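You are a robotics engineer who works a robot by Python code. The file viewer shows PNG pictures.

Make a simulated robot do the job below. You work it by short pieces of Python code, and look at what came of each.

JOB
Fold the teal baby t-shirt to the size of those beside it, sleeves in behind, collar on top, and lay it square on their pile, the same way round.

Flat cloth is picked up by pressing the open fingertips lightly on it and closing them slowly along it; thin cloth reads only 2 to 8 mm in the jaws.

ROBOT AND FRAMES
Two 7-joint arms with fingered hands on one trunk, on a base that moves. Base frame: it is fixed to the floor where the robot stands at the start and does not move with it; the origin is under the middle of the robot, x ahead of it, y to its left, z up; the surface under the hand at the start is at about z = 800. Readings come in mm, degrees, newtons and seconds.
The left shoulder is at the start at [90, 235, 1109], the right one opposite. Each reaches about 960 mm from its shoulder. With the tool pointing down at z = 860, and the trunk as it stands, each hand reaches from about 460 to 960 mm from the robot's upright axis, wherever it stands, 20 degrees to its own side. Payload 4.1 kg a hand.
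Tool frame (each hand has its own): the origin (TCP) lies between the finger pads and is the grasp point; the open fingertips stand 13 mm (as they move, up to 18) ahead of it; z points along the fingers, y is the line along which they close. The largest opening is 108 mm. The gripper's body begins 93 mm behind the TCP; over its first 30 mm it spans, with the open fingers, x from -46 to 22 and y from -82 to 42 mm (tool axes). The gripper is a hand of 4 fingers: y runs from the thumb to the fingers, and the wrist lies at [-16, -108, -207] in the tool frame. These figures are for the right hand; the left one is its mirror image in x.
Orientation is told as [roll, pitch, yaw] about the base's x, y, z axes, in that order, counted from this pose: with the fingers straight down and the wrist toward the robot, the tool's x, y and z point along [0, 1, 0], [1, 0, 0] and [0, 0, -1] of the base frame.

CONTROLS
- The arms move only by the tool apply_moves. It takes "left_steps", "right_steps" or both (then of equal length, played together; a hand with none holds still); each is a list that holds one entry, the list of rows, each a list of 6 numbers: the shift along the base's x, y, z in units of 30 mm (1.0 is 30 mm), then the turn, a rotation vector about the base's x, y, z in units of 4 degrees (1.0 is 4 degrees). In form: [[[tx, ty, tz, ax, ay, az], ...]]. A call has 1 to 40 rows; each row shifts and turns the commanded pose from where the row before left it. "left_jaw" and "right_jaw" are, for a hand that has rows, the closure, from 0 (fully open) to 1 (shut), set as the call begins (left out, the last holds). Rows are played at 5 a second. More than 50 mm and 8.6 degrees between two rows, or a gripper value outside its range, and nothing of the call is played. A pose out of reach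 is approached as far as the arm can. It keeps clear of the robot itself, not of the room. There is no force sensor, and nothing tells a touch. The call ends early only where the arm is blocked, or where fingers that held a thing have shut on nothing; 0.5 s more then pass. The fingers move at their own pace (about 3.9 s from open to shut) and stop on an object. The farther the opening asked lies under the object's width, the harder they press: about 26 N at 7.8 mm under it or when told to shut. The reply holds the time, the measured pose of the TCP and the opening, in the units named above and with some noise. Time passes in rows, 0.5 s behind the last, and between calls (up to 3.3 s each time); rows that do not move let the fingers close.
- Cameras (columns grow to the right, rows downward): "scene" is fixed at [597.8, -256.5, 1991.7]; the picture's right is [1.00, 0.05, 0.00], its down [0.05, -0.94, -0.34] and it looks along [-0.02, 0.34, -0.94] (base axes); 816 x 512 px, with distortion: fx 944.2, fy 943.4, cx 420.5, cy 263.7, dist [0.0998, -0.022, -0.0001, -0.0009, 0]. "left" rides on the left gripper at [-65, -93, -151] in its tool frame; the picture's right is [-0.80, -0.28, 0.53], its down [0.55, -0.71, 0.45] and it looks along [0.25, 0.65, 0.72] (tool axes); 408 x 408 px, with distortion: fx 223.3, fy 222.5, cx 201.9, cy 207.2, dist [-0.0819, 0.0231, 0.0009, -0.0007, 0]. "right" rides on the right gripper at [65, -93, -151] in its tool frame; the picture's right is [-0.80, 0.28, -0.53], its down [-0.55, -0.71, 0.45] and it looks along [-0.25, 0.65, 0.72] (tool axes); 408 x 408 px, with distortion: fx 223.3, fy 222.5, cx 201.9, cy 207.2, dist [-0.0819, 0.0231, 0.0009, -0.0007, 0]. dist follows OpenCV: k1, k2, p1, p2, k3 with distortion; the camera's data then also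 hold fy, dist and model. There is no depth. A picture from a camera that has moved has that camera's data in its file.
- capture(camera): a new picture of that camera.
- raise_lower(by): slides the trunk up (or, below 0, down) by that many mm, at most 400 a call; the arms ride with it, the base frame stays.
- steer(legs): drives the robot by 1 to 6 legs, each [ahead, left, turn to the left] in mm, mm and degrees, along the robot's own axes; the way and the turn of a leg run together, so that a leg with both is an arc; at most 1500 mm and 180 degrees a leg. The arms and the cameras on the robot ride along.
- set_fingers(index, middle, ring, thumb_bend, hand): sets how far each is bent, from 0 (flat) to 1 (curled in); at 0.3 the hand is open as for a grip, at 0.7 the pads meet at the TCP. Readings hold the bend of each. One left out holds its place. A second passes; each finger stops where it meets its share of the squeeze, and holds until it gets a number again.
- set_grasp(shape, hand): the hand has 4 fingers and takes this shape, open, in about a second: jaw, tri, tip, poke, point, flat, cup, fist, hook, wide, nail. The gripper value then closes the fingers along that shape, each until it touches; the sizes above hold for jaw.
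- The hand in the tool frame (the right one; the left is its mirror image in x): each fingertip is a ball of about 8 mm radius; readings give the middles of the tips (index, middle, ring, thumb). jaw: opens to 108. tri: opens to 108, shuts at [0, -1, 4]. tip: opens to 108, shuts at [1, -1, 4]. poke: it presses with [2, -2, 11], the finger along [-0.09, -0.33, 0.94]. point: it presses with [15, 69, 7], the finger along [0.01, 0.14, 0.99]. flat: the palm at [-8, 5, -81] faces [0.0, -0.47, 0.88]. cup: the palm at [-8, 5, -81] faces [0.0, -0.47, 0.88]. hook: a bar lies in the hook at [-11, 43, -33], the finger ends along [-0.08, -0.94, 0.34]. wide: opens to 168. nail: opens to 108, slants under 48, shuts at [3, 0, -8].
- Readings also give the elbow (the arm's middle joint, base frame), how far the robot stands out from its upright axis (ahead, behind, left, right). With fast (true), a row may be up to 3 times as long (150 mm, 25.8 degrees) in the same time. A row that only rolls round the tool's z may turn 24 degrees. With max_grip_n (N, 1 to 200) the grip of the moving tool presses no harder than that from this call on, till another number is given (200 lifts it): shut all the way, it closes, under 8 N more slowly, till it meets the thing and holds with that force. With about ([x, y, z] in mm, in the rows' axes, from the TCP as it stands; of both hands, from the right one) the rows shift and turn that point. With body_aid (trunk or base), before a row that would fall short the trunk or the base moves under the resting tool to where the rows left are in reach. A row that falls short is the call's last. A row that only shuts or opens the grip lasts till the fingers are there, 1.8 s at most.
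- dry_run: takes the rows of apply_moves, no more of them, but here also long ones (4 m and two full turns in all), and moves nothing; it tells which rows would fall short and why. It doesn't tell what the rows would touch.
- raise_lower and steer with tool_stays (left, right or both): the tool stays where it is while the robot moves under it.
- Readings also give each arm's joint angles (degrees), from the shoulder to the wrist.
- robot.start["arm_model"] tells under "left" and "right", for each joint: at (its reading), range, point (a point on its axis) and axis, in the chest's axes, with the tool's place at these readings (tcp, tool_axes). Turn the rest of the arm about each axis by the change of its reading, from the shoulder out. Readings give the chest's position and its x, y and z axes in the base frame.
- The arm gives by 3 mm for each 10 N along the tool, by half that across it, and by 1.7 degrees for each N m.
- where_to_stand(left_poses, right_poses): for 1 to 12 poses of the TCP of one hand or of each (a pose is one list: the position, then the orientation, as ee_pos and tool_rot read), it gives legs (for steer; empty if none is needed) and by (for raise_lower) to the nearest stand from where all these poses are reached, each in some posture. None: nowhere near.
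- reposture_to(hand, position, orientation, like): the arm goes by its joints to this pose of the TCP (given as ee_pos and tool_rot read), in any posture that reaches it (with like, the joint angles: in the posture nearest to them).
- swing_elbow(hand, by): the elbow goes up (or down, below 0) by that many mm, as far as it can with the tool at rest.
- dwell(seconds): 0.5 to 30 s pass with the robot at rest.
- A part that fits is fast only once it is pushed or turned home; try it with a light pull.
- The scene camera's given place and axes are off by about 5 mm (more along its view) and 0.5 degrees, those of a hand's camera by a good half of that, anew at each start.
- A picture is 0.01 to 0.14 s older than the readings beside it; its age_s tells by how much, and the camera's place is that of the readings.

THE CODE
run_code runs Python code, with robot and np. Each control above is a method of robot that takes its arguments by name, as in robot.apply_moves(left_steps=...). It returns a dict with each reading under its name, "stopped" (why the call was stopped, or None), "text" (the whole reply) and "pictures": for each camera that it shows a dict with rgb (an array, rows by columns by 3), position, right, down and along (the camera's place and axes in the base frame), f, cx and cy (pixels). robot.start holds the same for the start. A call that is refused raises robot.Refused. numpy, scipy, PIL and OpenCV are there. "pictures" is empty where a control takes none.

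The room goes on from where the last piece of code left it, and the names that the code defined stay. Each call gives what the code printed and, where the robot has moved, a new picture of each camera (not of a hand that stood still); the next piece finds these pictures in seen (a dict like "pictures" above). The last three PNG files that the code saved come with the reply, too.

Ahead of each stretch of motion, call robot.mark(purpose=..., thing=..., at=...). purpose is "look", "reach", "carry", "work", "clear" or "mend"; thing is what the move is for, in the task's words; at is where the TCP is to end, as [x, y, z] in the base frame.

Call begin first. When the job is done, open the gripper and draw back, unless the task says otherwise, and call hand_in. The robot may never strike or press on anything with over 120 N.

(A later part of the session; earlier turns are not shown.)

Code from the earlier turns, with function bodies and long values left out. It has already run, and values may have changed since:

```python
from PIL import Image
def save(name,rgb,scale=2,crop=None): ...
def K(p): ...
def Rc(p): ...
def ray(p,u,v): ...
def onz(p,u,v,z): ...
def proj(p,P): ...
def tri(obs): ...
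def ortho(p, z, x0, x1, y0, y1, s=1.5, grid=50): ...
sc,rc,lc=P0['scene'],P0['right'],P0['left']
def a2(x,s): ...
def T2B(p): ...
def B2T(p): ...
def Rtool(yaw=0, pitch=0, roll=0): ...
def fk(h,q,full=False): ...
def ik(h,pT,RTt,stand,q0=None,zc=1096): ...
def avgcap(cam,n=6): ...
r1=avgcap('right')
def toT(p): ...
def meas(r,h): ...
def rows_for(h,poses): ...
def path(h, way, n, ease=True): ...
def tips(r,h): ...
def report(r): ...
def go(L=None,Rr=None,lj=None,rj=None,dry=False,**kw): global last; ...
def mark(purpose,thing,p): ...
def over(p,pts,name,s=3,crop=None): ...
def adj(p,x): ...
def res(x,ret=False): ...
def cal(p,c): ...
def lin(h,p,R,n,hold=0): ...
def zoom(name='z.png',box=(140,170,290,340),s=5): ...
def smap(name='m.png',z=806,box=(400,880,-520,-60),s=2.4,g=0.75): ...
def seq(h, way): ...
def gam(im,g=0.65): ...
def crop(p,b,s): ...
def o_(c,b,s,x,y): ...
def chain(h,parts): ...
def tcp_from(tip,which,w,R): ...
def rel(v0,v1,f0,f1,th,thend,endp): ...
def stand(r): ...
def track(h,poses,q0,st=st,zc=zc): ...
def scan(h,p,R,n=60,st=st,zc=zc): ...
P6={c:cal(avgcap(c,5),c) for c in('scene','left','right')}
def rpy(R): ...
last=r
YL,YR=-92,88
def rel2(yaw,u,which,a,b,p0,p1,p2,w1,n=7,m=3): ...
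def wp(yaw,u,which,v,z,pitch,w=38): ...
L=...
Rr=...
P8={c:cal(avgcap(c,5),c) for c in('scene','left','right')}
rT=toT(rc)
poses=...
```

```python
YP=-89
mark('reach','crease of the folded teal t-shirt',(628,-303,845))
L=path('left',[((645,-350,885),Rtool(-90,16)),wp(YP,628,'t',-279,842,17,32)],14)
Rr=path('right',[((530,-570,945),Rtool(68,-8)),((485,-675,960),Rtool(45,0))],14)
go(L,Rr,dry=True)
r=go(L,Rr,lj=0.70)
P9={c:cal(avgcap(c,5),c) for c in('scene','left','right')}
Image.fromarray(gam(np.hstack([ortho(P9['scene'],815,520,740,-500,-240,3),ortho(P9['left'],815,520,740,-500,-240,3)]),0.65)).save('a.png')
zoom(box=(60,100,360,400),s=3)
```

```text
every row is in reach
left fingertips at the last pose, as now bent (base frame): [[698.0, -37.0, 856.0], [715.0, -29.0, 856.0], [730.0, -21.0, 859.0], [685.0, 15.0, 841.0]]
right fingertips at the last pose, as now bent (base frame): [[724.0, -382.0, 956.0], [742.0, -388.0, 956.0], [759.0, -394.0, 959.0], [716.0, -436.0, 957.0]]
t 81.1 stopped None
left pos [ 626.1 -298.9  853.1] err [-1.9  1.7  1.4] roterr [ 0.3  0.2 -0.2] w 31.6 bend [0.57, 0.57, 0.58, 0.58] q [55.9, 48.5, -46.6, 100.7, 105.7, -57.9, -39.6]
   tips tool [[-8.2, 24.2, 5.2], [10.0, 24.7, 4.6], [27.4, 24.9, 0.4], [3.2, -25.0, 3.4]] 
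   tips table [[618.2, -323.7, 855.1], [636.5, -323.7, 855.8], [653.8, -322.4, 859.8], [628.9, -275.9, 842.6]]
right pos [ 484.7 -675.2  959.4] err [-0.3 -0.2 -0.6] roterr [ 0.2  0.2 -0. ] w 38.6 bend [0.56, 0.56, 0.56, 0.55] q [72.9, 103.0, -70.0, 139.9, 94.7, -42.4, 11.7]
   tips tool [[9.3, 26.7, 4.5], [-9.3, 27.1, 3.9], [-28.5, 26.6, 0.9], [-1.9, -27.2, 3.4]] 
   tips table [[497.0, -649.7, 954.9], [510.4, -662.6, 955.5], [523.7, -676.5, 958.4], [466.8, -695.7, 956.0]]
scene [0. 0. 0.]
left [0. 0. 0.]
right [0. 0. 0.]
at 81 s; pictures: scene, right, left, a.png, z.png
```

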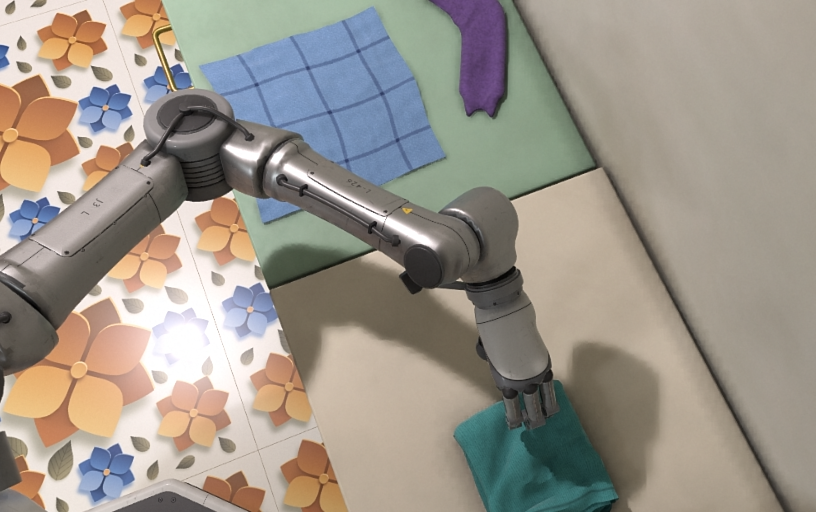

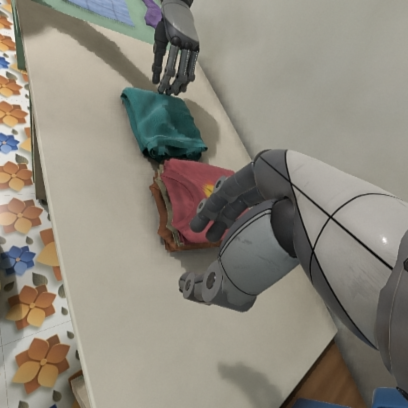

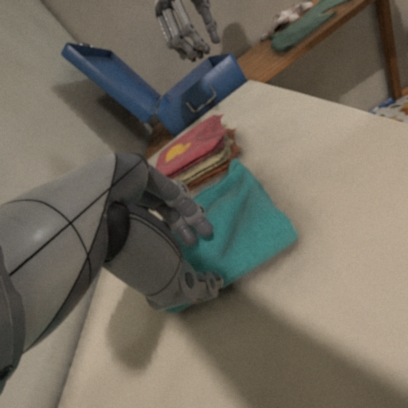

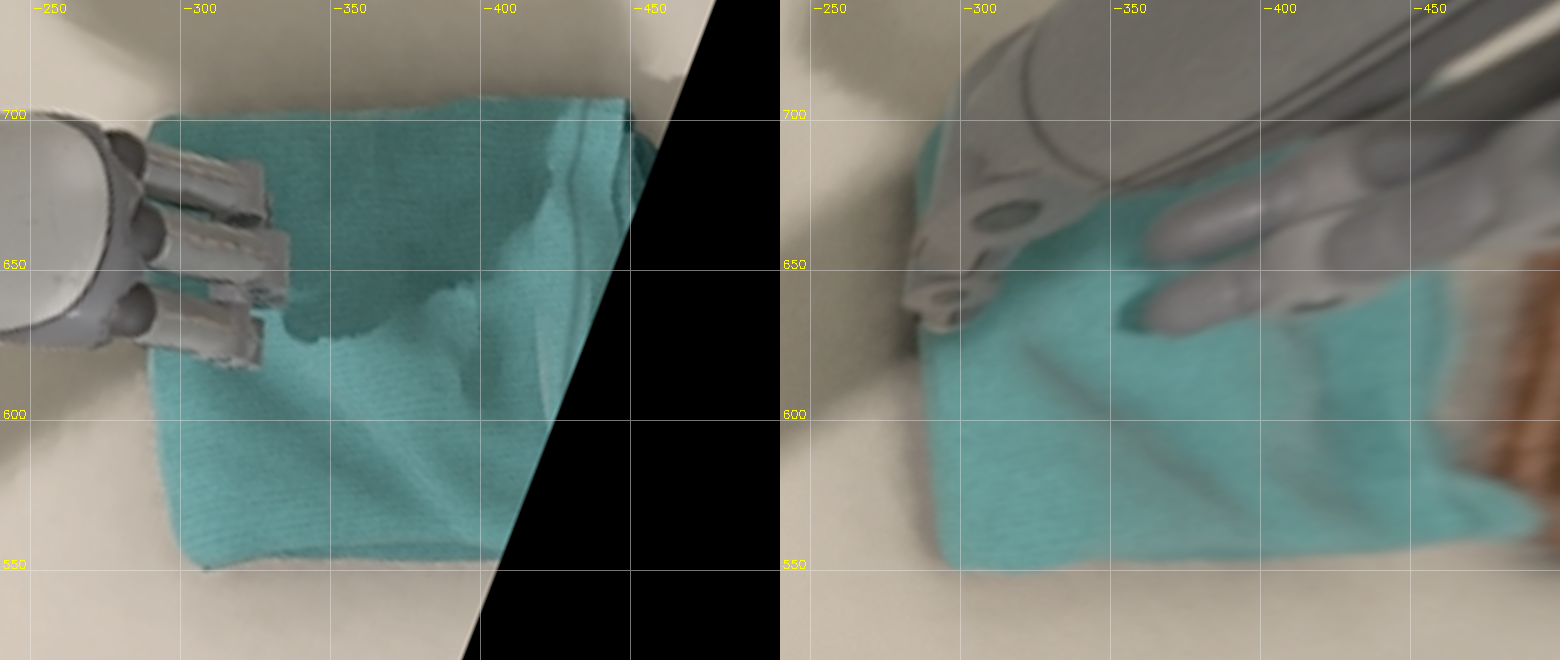

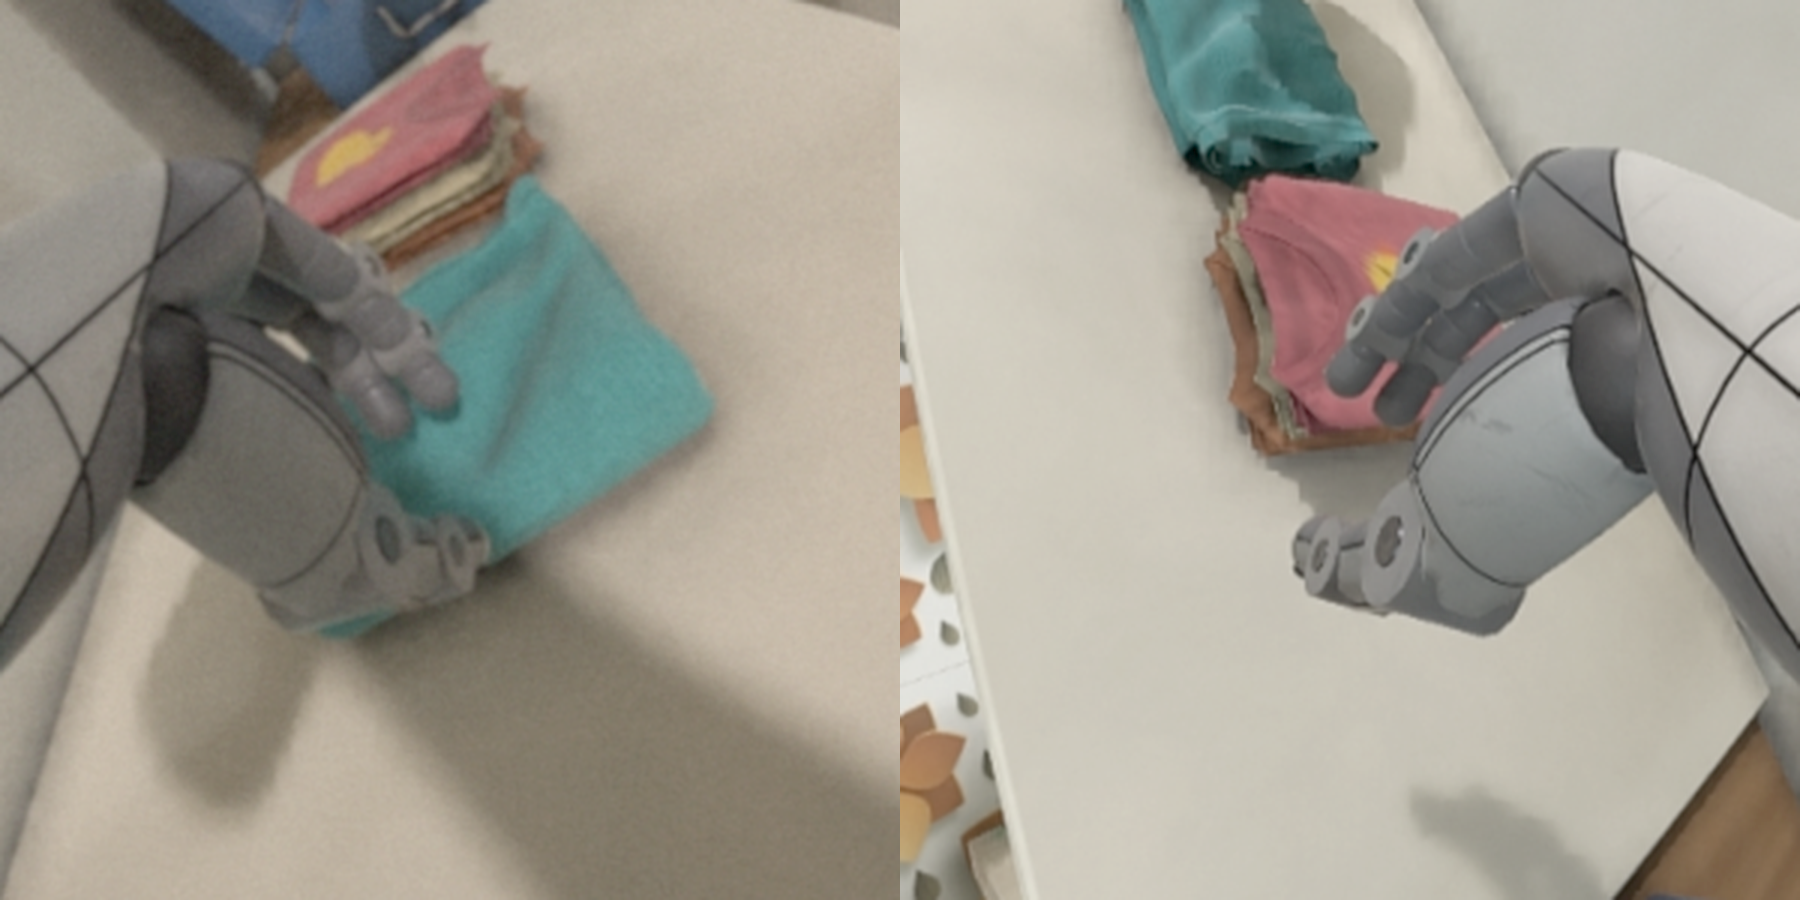

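```python
print(last['right_elbow'],B2T(last['right_elbow']).round())
mark('reach','crease of the folded teal t-shirt',(629,-302,817))
L=path('left',[wp(YP,629,'t',-279.5,807.2,16,34)],7)
r=go(L,None)
zoom(box=(100,150,340,370),s=4)
```

```text
[536.0, -817.0, 1217.0] [ 144. -966. 1217.]
t 82.6 stopped None
left pos [ 627.2 -300.2  820. ] err [-1.8  2.   3.2] roterr [-0.2 -0.  -0.1] w 31.6 bend [0.57, 0.57, 0.58, 0.58] q [54.5, 47.3, -48.7, 99.2, 104.4, -56.2, -41.9]
   tips tool [[-8.2, 24.2, 5.2], [10.0, 24.7, 4.6], [27.4, 24.9, 0.4], [2.7, -24.1, 3.1]] 
   tips table [[619.4, -325.0, 821.8], [637.6, -325.0, 822.5], [655.0, -323.8, 826.6], [629.6, -277.9, 810.3]]
right pos [ 484.7 -675.2  959.6] err [-0.3 -0.2 -0.4] roterr [ 0.2  0.2 -0. ] w 38.6 bend [0.56, 0.56, 0.56, 0.55] q [73.1, 103.0, -69.9, 139.9, 94.9, -42.5, 11.6]
   tips tool [[9.3, 26.7, 4.5], [-9.3, 27.1, 3.9], [-28.5, 26.6, 0.9], [-1.9, -27.2, 3.4]] 
   tips table [[497.0, -649.7, 955.1], [510.4, -662.6, 955.7], [523.7, -676.5, 958.6], [466.8, -695.7, 956.2]]
at 83 s; pictures: scene, left, z.png
```

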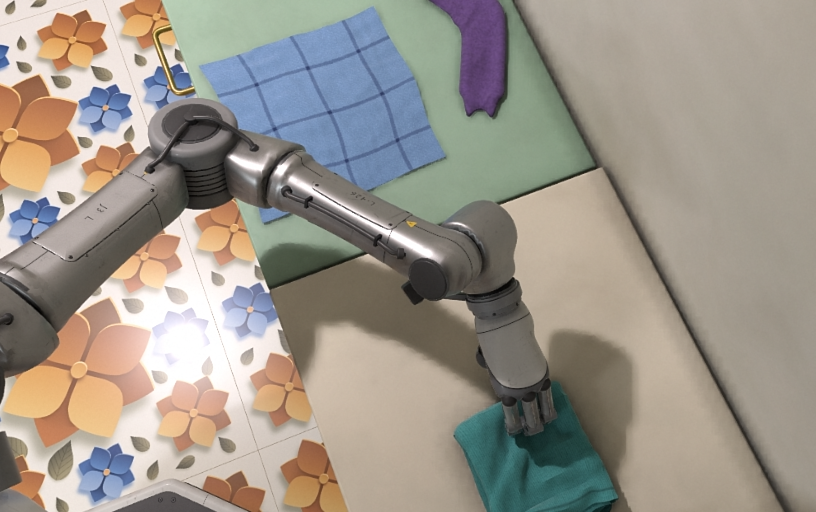

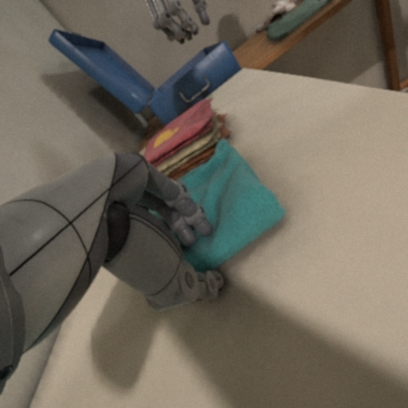

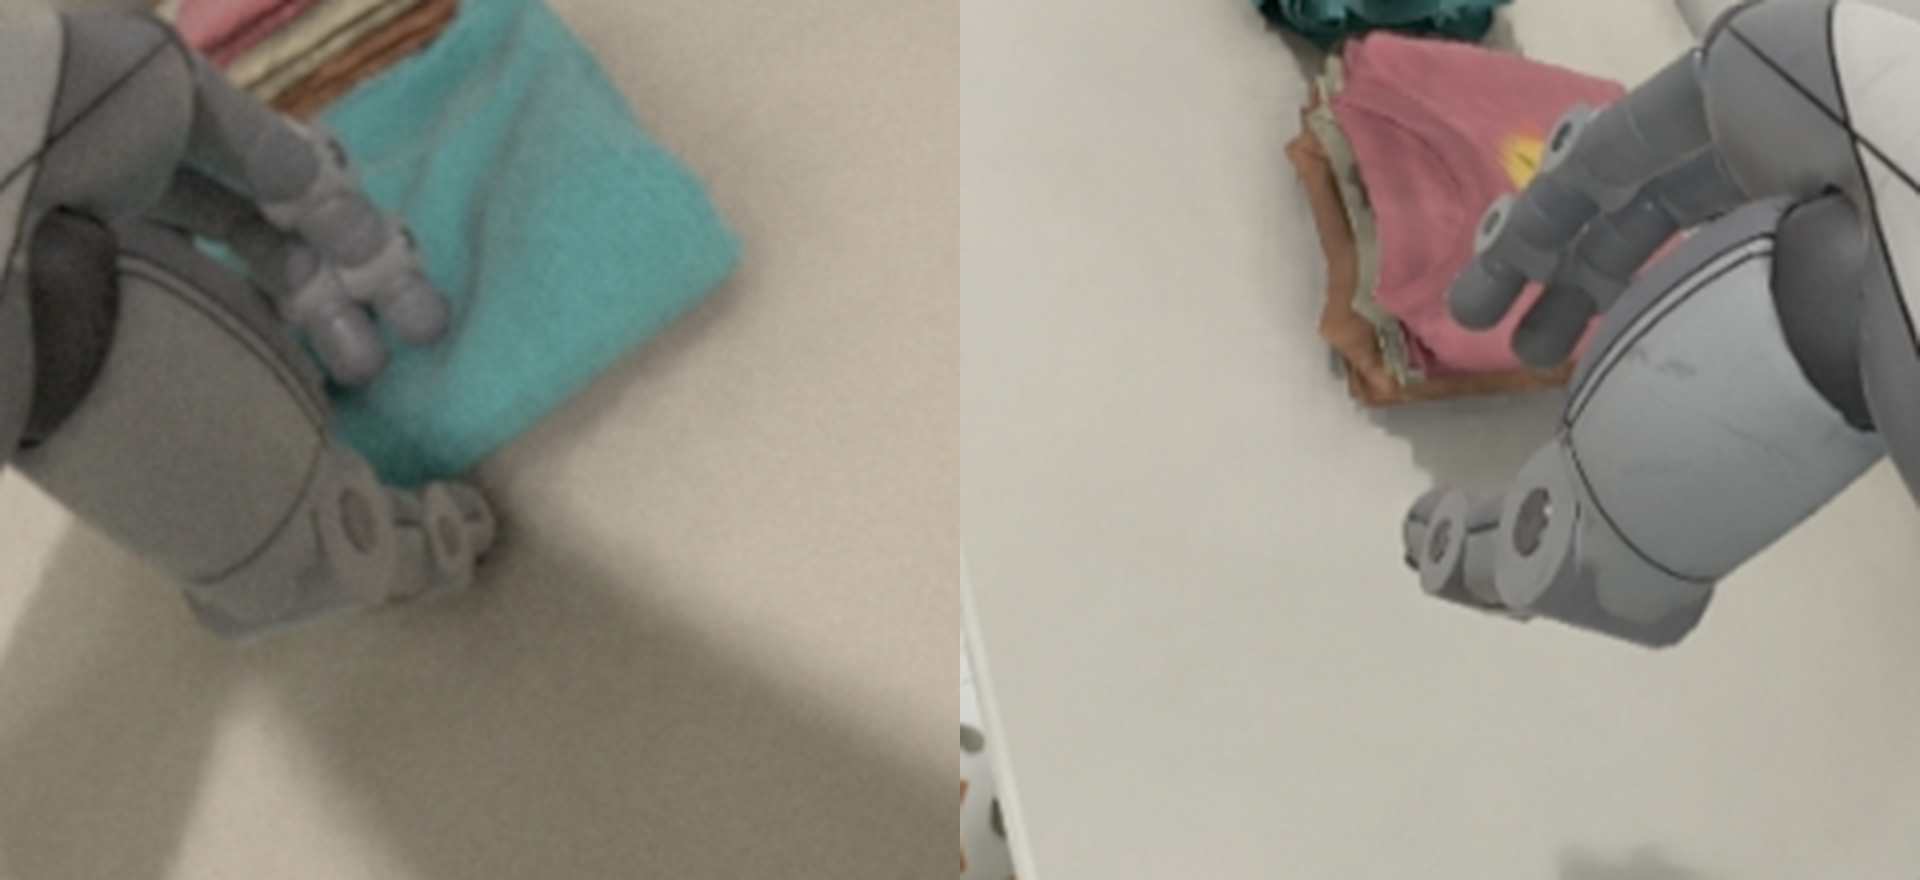

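```python
r=go(path('left',[wp(YP,629,'t',-280.5,807.4,8.5,33)],3),None)
```

```text
t 83.7 stopped None
left pos [ 627.8 -302.5  816.7] err [-1.2  1.3  2.8] roterr [-0.2 -0.1  0. ] w 31.6 bend [0.58, 0.58, 0.58, 0.58] q [58.4, 46.6, -53.1, 99.9, 98.7, -58.5, -35.5]
   tips tool [[-8.2, 24.2, 5.2], [9.8, 23.1, 3.9], [27.4, 24.9, 0.4], [2.7, -24.1, 3.1]] 
   tips table [[620.0, -327.4, 815.2], [638.0, -325.8, 816.4], [655.6, -326.7, 820.1], [630.1, -279.1, 810.0]]
right pos [ 484.5 -675.3  959.4] err [-0.5 -0.3 -0.6] roterr [ 0.1  0.3 -0. ] w 38.6 bend [0.56, 0.56, 0.56, 0.55] q [73.0, 102.9, -69.9, 139.8, 94.9, -42.5, 11.6]
   tips tool [[9.3, 26.7, 4.5], [-9.3, 27.1, 3.9], [-28.5, 26.6, 0.9], [-1.9, -27.2, 3.4]] 
   tips table [[496.8, -649.8, 954.9], [510.2, -662.7, 955.4], [523.5, -676.7, 958.3], [466.6, -695.9, 956.0]]
at 84 s; pictures: scene, left
```

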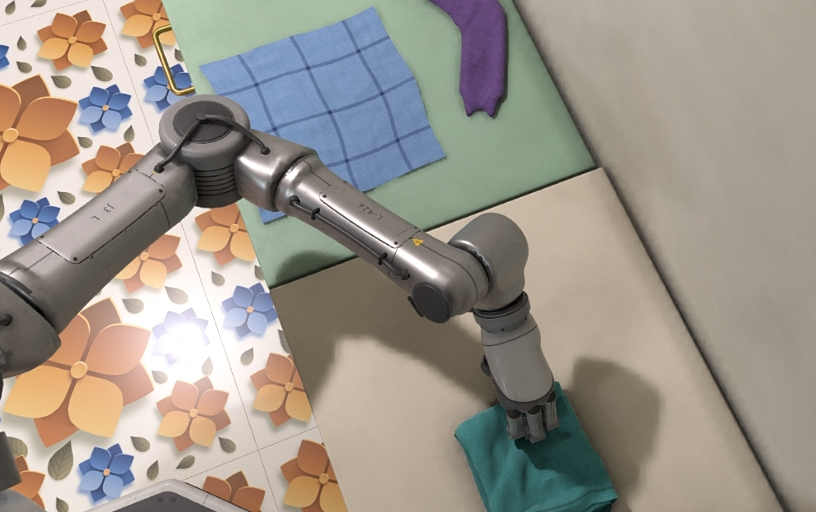

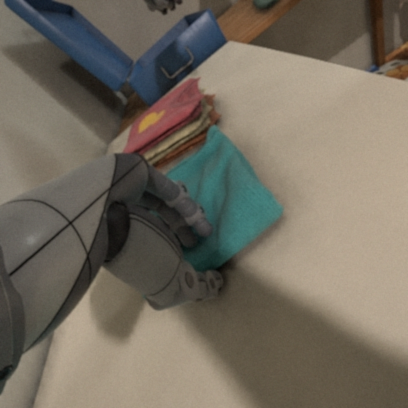

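```python
mark('work','pinch the crease of the folded teal t-shirt',(629,-318,815))
L=[]
for d,pt in((42.5,10),(37,12),(31.5,15),(26,19),(21,24)):
    vt=-328+d*np.cos(np.radians(pt))
    L.append(wp(YP,629,'t',vt,807.8,pt,d-15))
L+=[L[-1]]*3
print(np.array([p for p,R in L]).round(1).tolist())
r=go(L,None,lj=1)
zoom(box=(100,150,340,370),s=4)
save('s.png',robot.capture(camera='scene')['pictures']['scene']['rgb'],6,(440,360,640,512))
```

```text
[[629.0, -306.5, 814.4], [629.0, -309.3, 814.6], [629.0, -312.0, 814.8], [629.0, -314.7, 814.9], [629.0, -317.2, 814.8], [629.0, -317.2, 814.8], [629.0, -317.2, 814.8], [629.0, -317.2, 814.8]]
t 85.8 stopped None
left pos [ 627.5 -314.8  817.8] err [-1.5  2.3  3. ] roterr [ 0.  -0.1 -0.1] w 0.0 bend [0.69, 0.69, 0.71, 0.7] q [50.4, 45.1, -44.5, 97.4, 108.4, -54.0, -47.8]
   tips tool [[-11.4, 3.9, 5.3], [7.0, 7.4, 5.8], [27.3, 1.0, -0.7], [-0.7, -10.1, 3.9]] 
   tips table [[616.2, -320.8, 814.5], [634.7, -323.8, 815.5], [654.8, -315.0, 818.9], [626.7, -307.2, 810.1]]
right pos [ 484.7 -675.2  959.4] err [-0.3 -0.2 -0.6] roterr [ 0.1  0.3 -0. ] w 38.6 bend [0.56, 0.56, 0.56, 0.55] q [73.0, 102.9, -69.9, 139.8, 94.9, -42.5, 11.6]
   tips tool [[9.3, 26.7, 4.5], [-9.3, 27.1, 3.9], [-28.5, 26.6, 0.9], [-1.9, -27.2, 3.4]] 
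   tips table [[497.0, -649.7, 954.9], [510.4, -662.6, 955.4], [523.7, -676.5, 958.3], [466.8, -695.7, 956.0]]
at 86 s; pictures: scene, left, z.png, s.png
```

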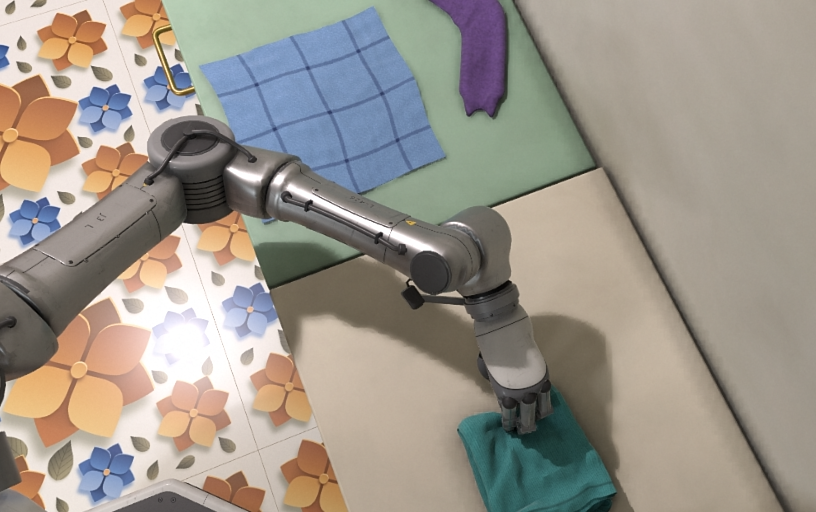

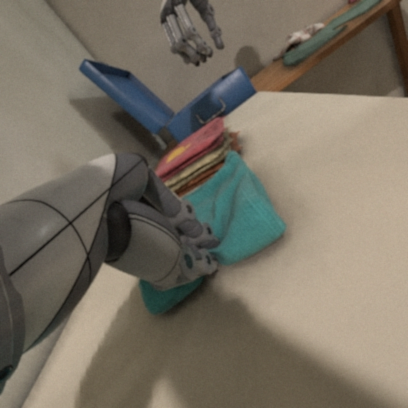

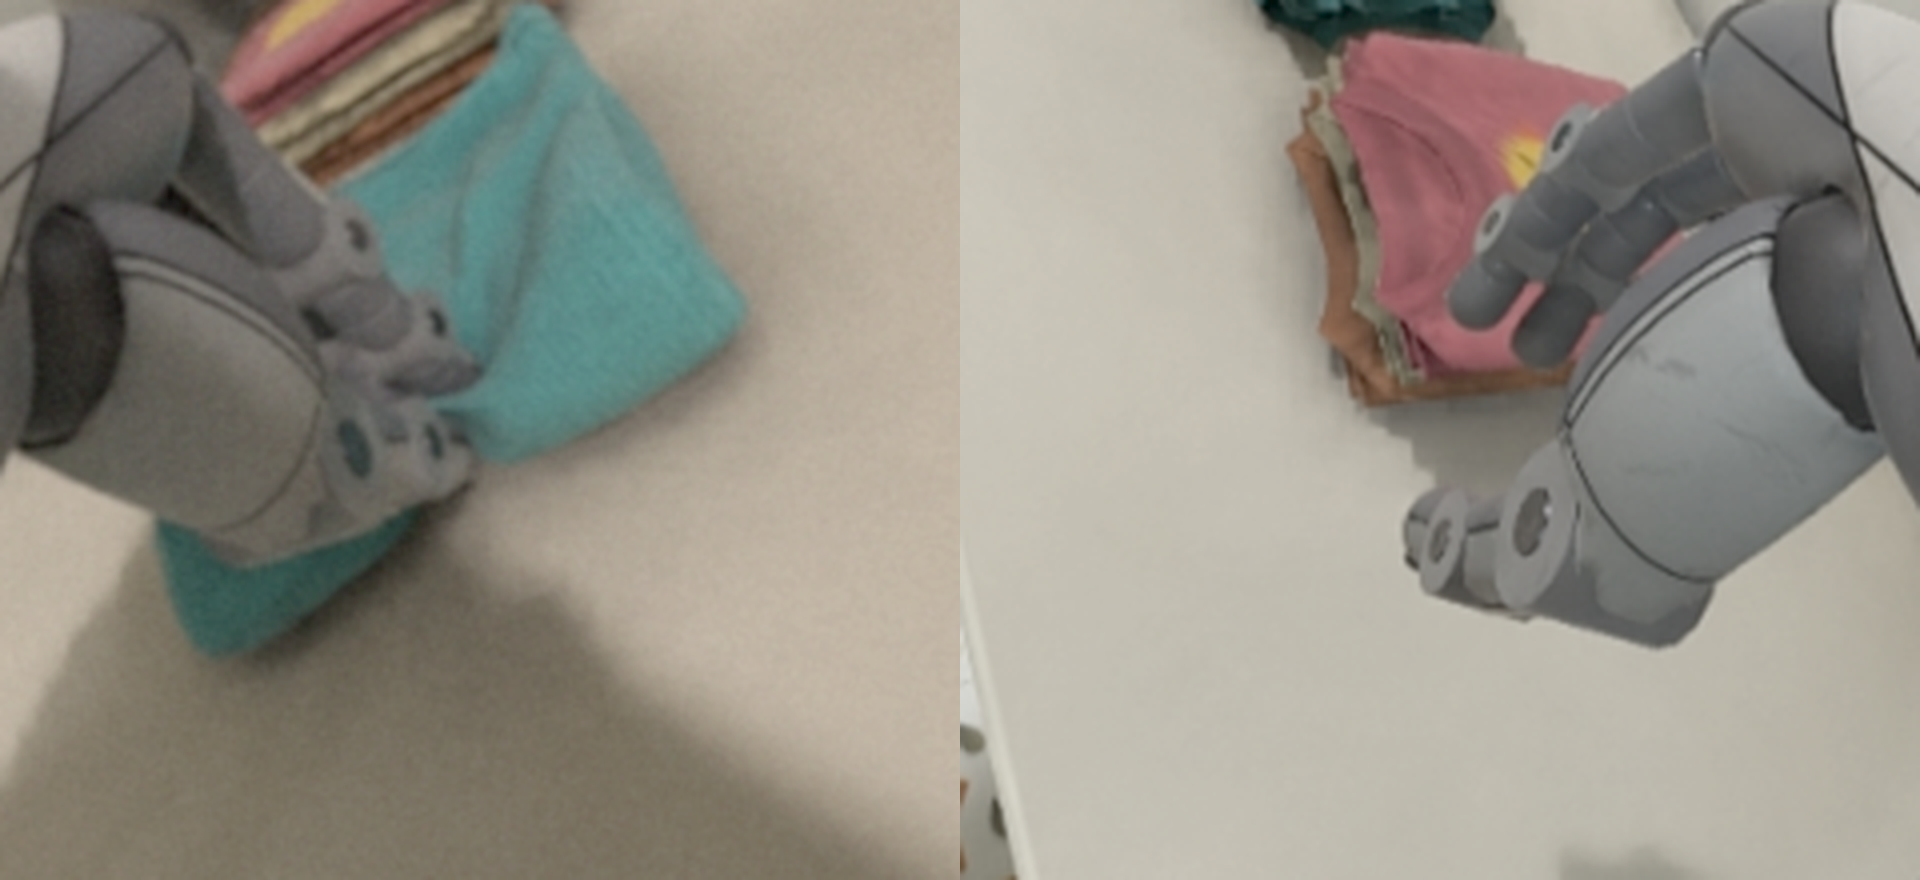

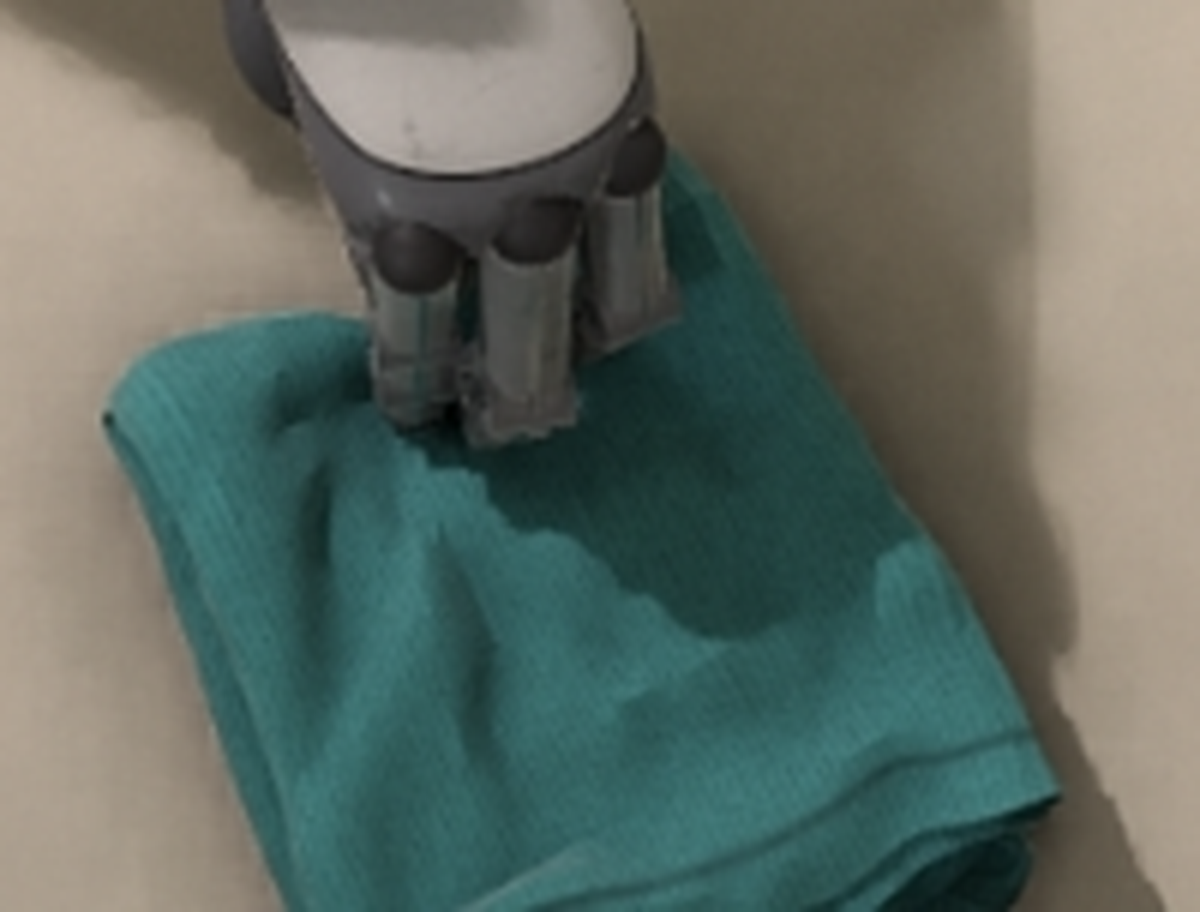

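```python
mark('carry','folded teal t-shirt',(629,-345,905))
L=path('left',[((629,-320,850),Rtool(YP,24)),((629,-342,905),Rtool(YP,18))],10)
r=go(L,None)
zoom(box=(60,30,360,380),s=3)
save('s.png',robot.capture(camera='scene')['pictures']['scene']['rgb'],6,(440,360,640,512))
```

```text
t 88.9 stopped None
left pos [ 627.1 -340.9  906. ] err [-1.9  1.1  1. ] roterr [ 0.  -0.1  0. ] w 0.0 bend [0.68, 0.69, 0.72, 0.7] q [61.5, 46.6, -47.0, 102.0, 104.9, -57.0, -32.6]
   tips tool [[-9.7, 3.9, 5.8], [6.6, 6.5, 5.5], [27.2, 0.4, -0.4], [-0.7, -8.7, 4.6]] 
   tips table [[617.6, -346.6, 901.7], [633.9, -348.7, 902.8], [654.3, -340.7, 906.5], [626.3, -334.1, 898.9]]
right pos [ 484.7 -675.4  959.4] err [-0.3 -0.4 -0.6] roterr [ 0.1  0.3 -0. ] w 38.6 bend [0.56, 0.56, 0.56, 0.55] q [73.0, 103.0, -70.0, 139.9, 94.8, -42.5, 11.7]
   tips tool [[9.3, 26.7, 4.5], [-9.3, 27.1, 3.9], [-28.5, 26.6, 0.9], [-1.9, -27.2, 3.4]] 
   tips table [[497.0, -649.9, 954.9], [510.4, -662.8, 955.4], [523.7, -676.7, 958.3], [466.8, -696.0, 956.0]]
at 89 s; pictures: scene, left, z.png, s.png
```

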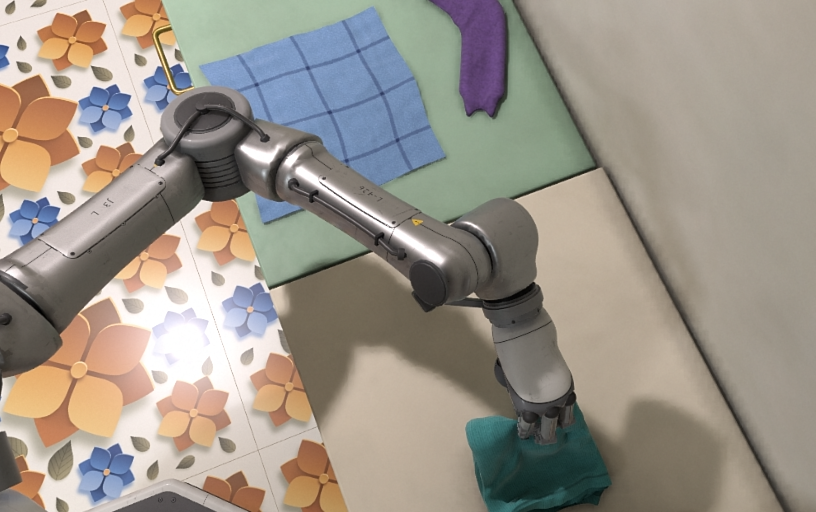

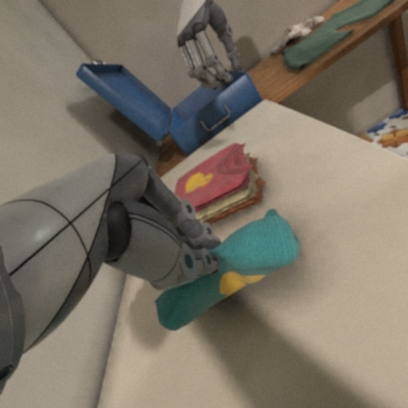

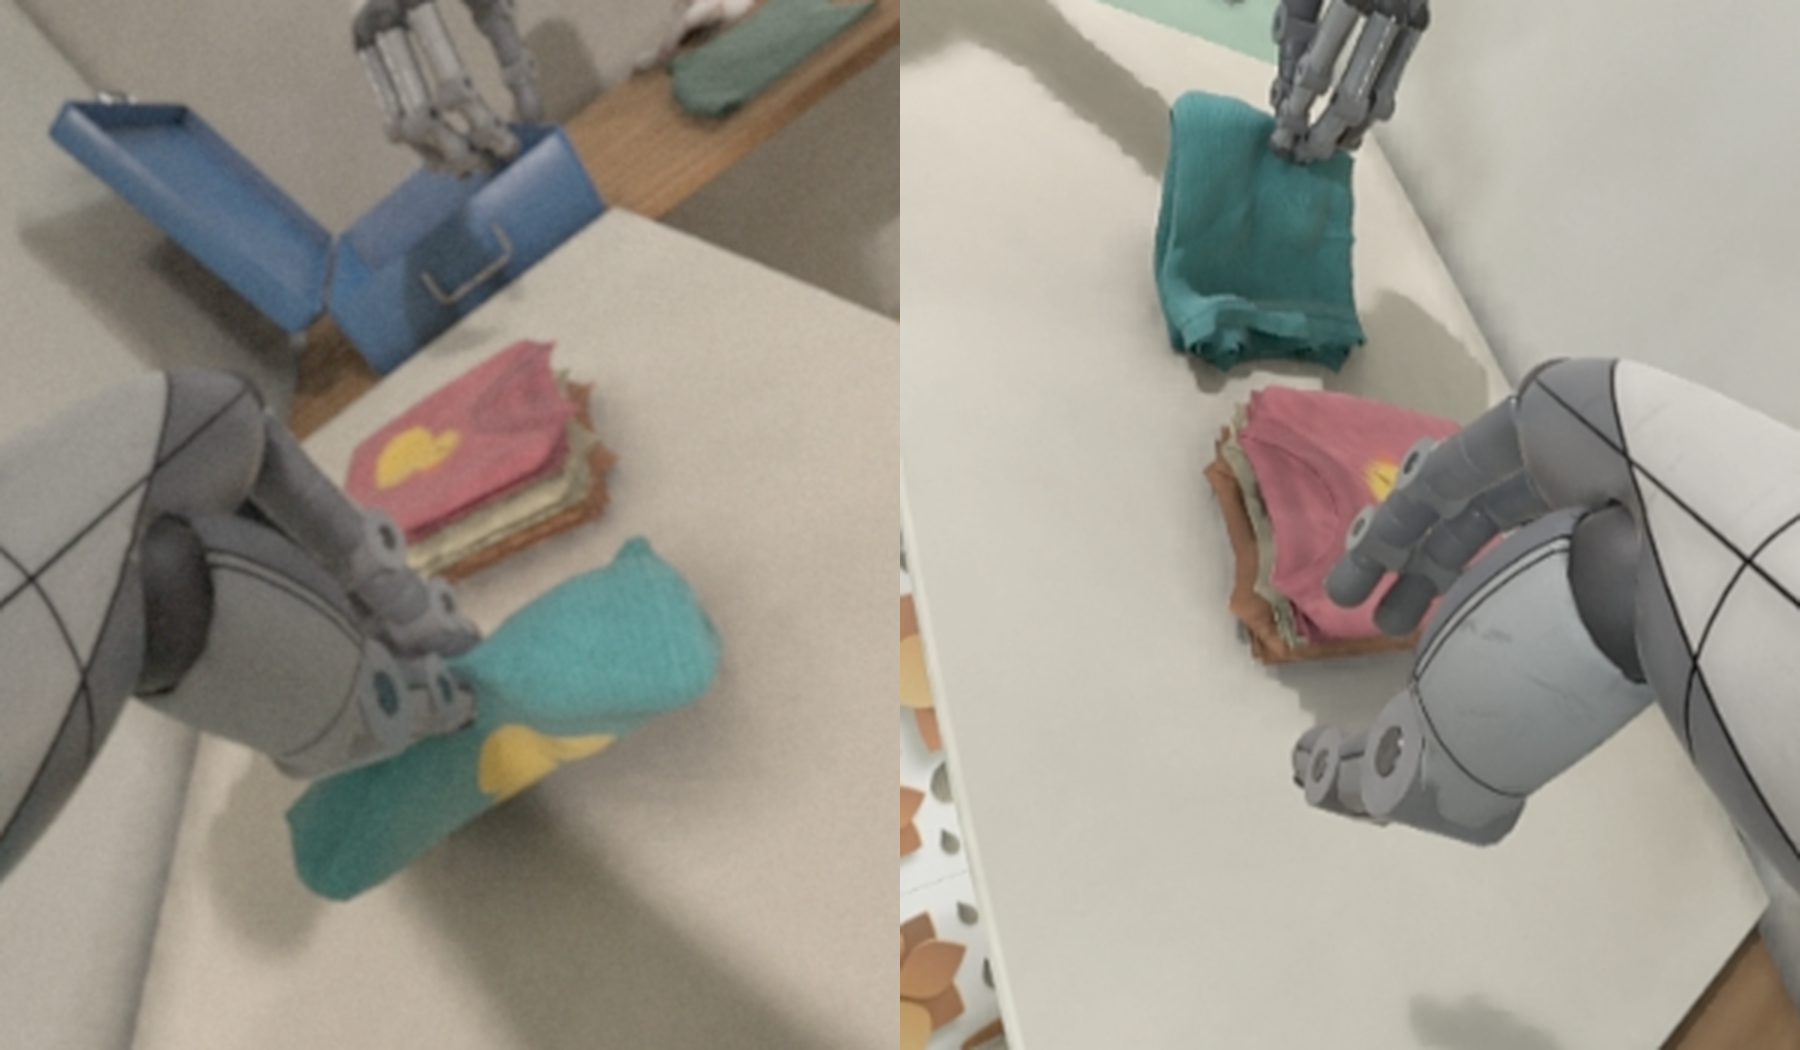

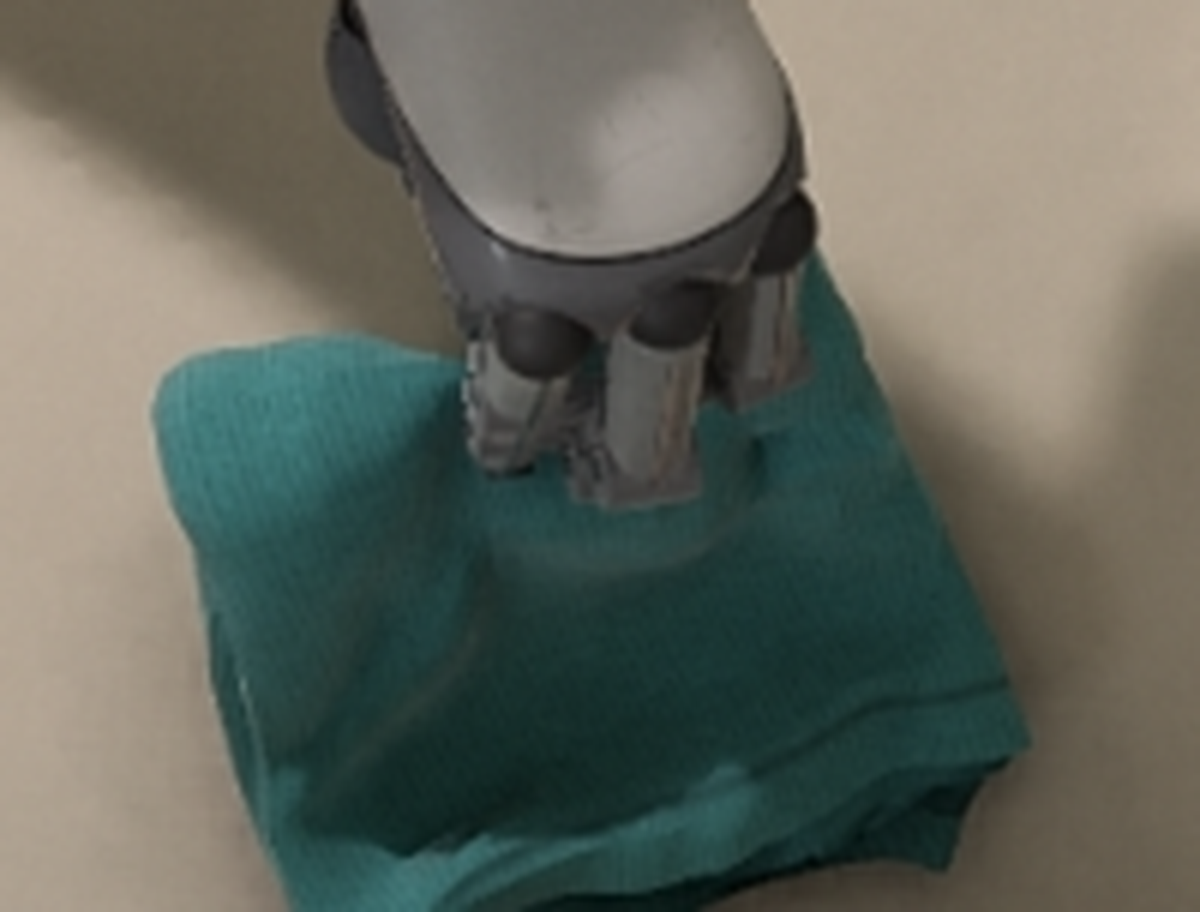

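```python
YF=-9
mark('carry','folded teal t-shirt',(500,-440,1020))
L=path('left',[((628,-368,960),Rtool(YP,8)),((615,-385,1003),Rtool(-80,0)),((560,-410,1022),Rtool(-45,0)),((500,-440,1025),Rtool(YF,0))],24)
go(L,None,dry=True)
track('left',[L[i] for i in(5,10,15,20,23)],last['left_joint angles'])
```

```text
every row is in reach
left fingertips at the last pose, as now bent (base frame): [[643.0, -198.0, 1020.0], [641.0, -182.0, 1019.0], [629.0, -163.0, 1025.0], [628.0, -193.0, 1021.0]]
left [ 628. -365.  954.] [ 72.  43. -51.  99. 102. -64. -24.] 0.0 elbow [ 430.   35. 1068.]
left [ 606. -391. 1009.] [ 81.  42. -55. 106.  90. -68.   8.] 0.0 elbow [ 442.   14. 1123.]
left [ 555. -413. 1022.] [ 83.  40. -57. 122.  67. -81.  57.] 0.0 elbow [ 448.   -4. 1124.]
left [ 514. -433. 1025.] [ 88.  33. -61. 127.  62. -99.  90.] 0.0 elbow [ 462.  -57. 1143.]
left [ 500. -440. 1025.] [  90.   30.  -62.  128.   64. -106.  100.] 0.0 elbow [ 465.  -81. 1150.]
at 89 s; pictures: scene
```

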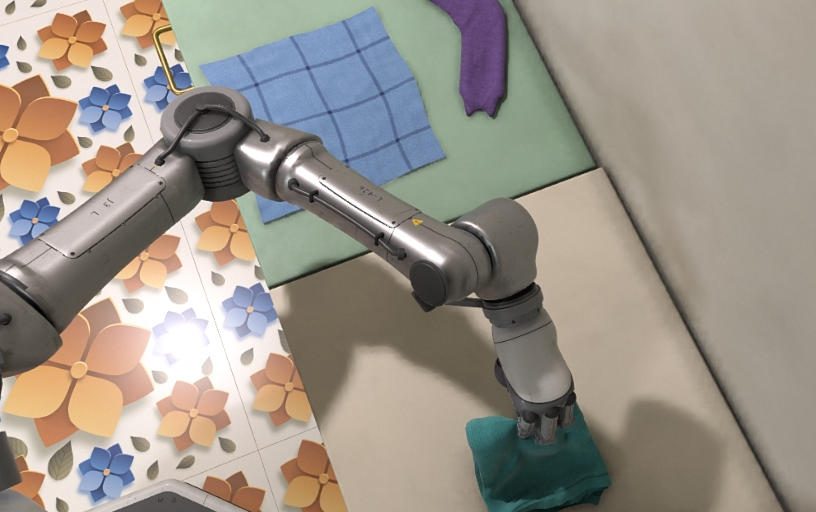

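```python
r=go(L,None)
zoom(box=(0,0,408,408),s=2)
```

```text
t 94.3 stopped None
left pos [ 498.2 -439.  1025.8] err [-1.8  1.   0.8] roterr [-0.2 -0.2 -0.1] w 0.0 bend [0.68, 0.69, 0.72, 0.7] q [95.8, 34.3, -66.7, 130.2, 67.1, -99.7, 104.1]
   tips tool [[-9.7, 3.9, 5.8], [5.5, 7.2, 5.8], [27.2, 0.4, -0.4], [-0.7, -8.7, 4.6]] 
   tips table [[500.6, -449.2, 1020.0], [506.2, -434.7, 1020.0], [502.9, -412.2, 1026.1], [489.5, -438.3, 1021.2]]
right pos [ 484.8 -675.7  959.3] err [-0.2 -0.7 -0.7] roterr [ 0.1  0.3 -0. ] w 38.6 bend [0.56, 0.56, 0.56, 0.55] q [73.3, 102.9, -69.8, 139.9, 95.0, -42.8, 11.7]
   tips tool [[9.3, 26.7, 4.5], [-9.3, 27.1, 3.9], [-28.5, 26.6, 0.9], [-1.9, -27.2, 3.4]] 
   tips table [[497.1, -650.2, 954.8], [510.5, -663.1, 955.3], [523.8, -677.0, 958.2], [466.9, -696.2, 955.9]]
at 95 s; pictures: scene, left, z.png
```

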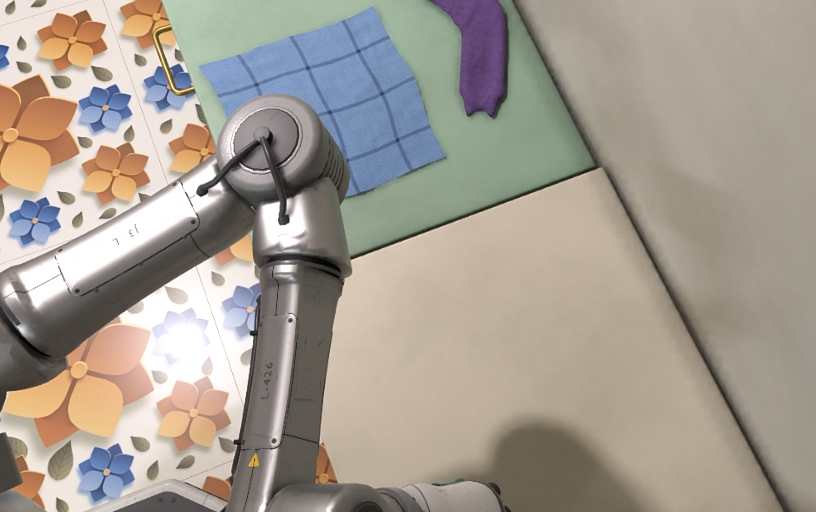

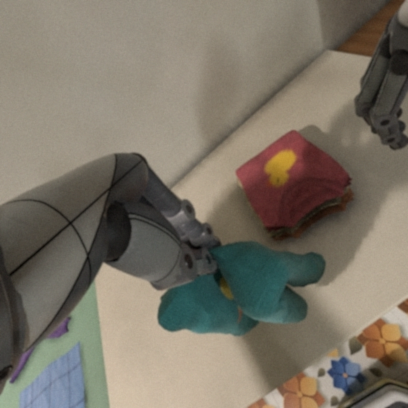

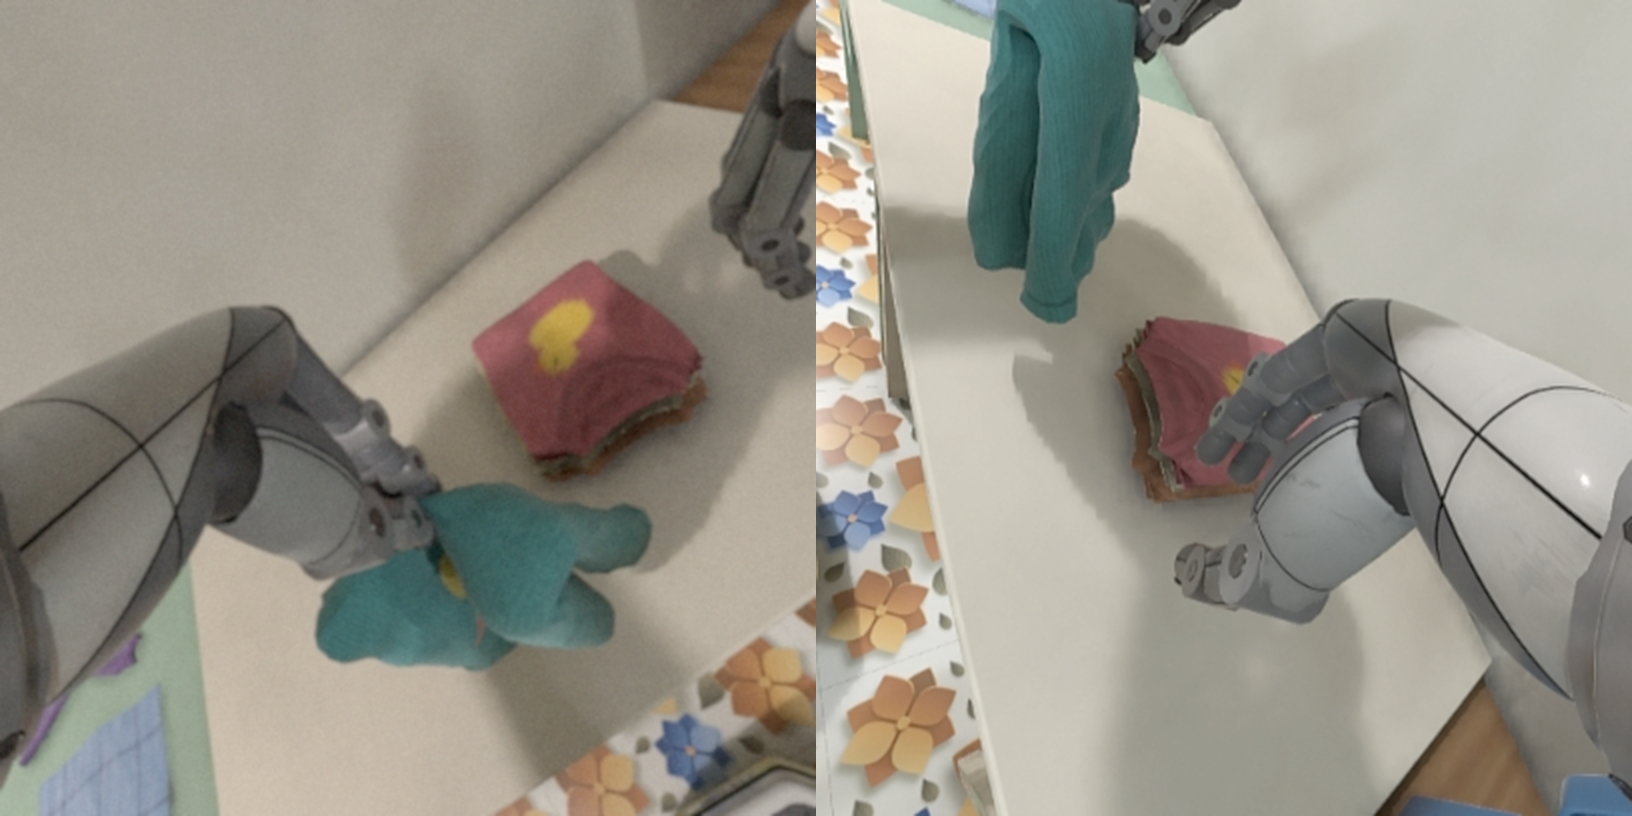

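```python
PA={c:cal(avgcap(c,4),c) for c in('left','right')}
Image.fromarray(np.hstack([crop(PA['left'],(150,220,335,345),5),np.pad(crop(PA['right'],(55,0,195,175),4),((0,0),(0,0),(0,0)))[:625]])).save('a.png')
Image.fromarray(crop(PA['right'],(55,0,225,175),6)).save('b.png')
Image.fromarray(gam(ortho(PA['left'],850,500,780,-720,-440,3),0.7)).save('c.png')
print('hem right',tri([(PA['left'],319,268),(PA['right'],117,158)]))
print('shoulder right',tri([(PA['left'],301,312),(PA['right'],84,132)]))
```

```text
left [0. 0. 0.]
right [0. 0. 0.]
hem right (array([ 476.4, -512.9,  869.2]), [3.0, 3.0])
shoulder right (array([ 448.5, -459.3,  856.2]), [0.9, 0.9])
at 95 s; pictures: a.png, b.png, c.png
```

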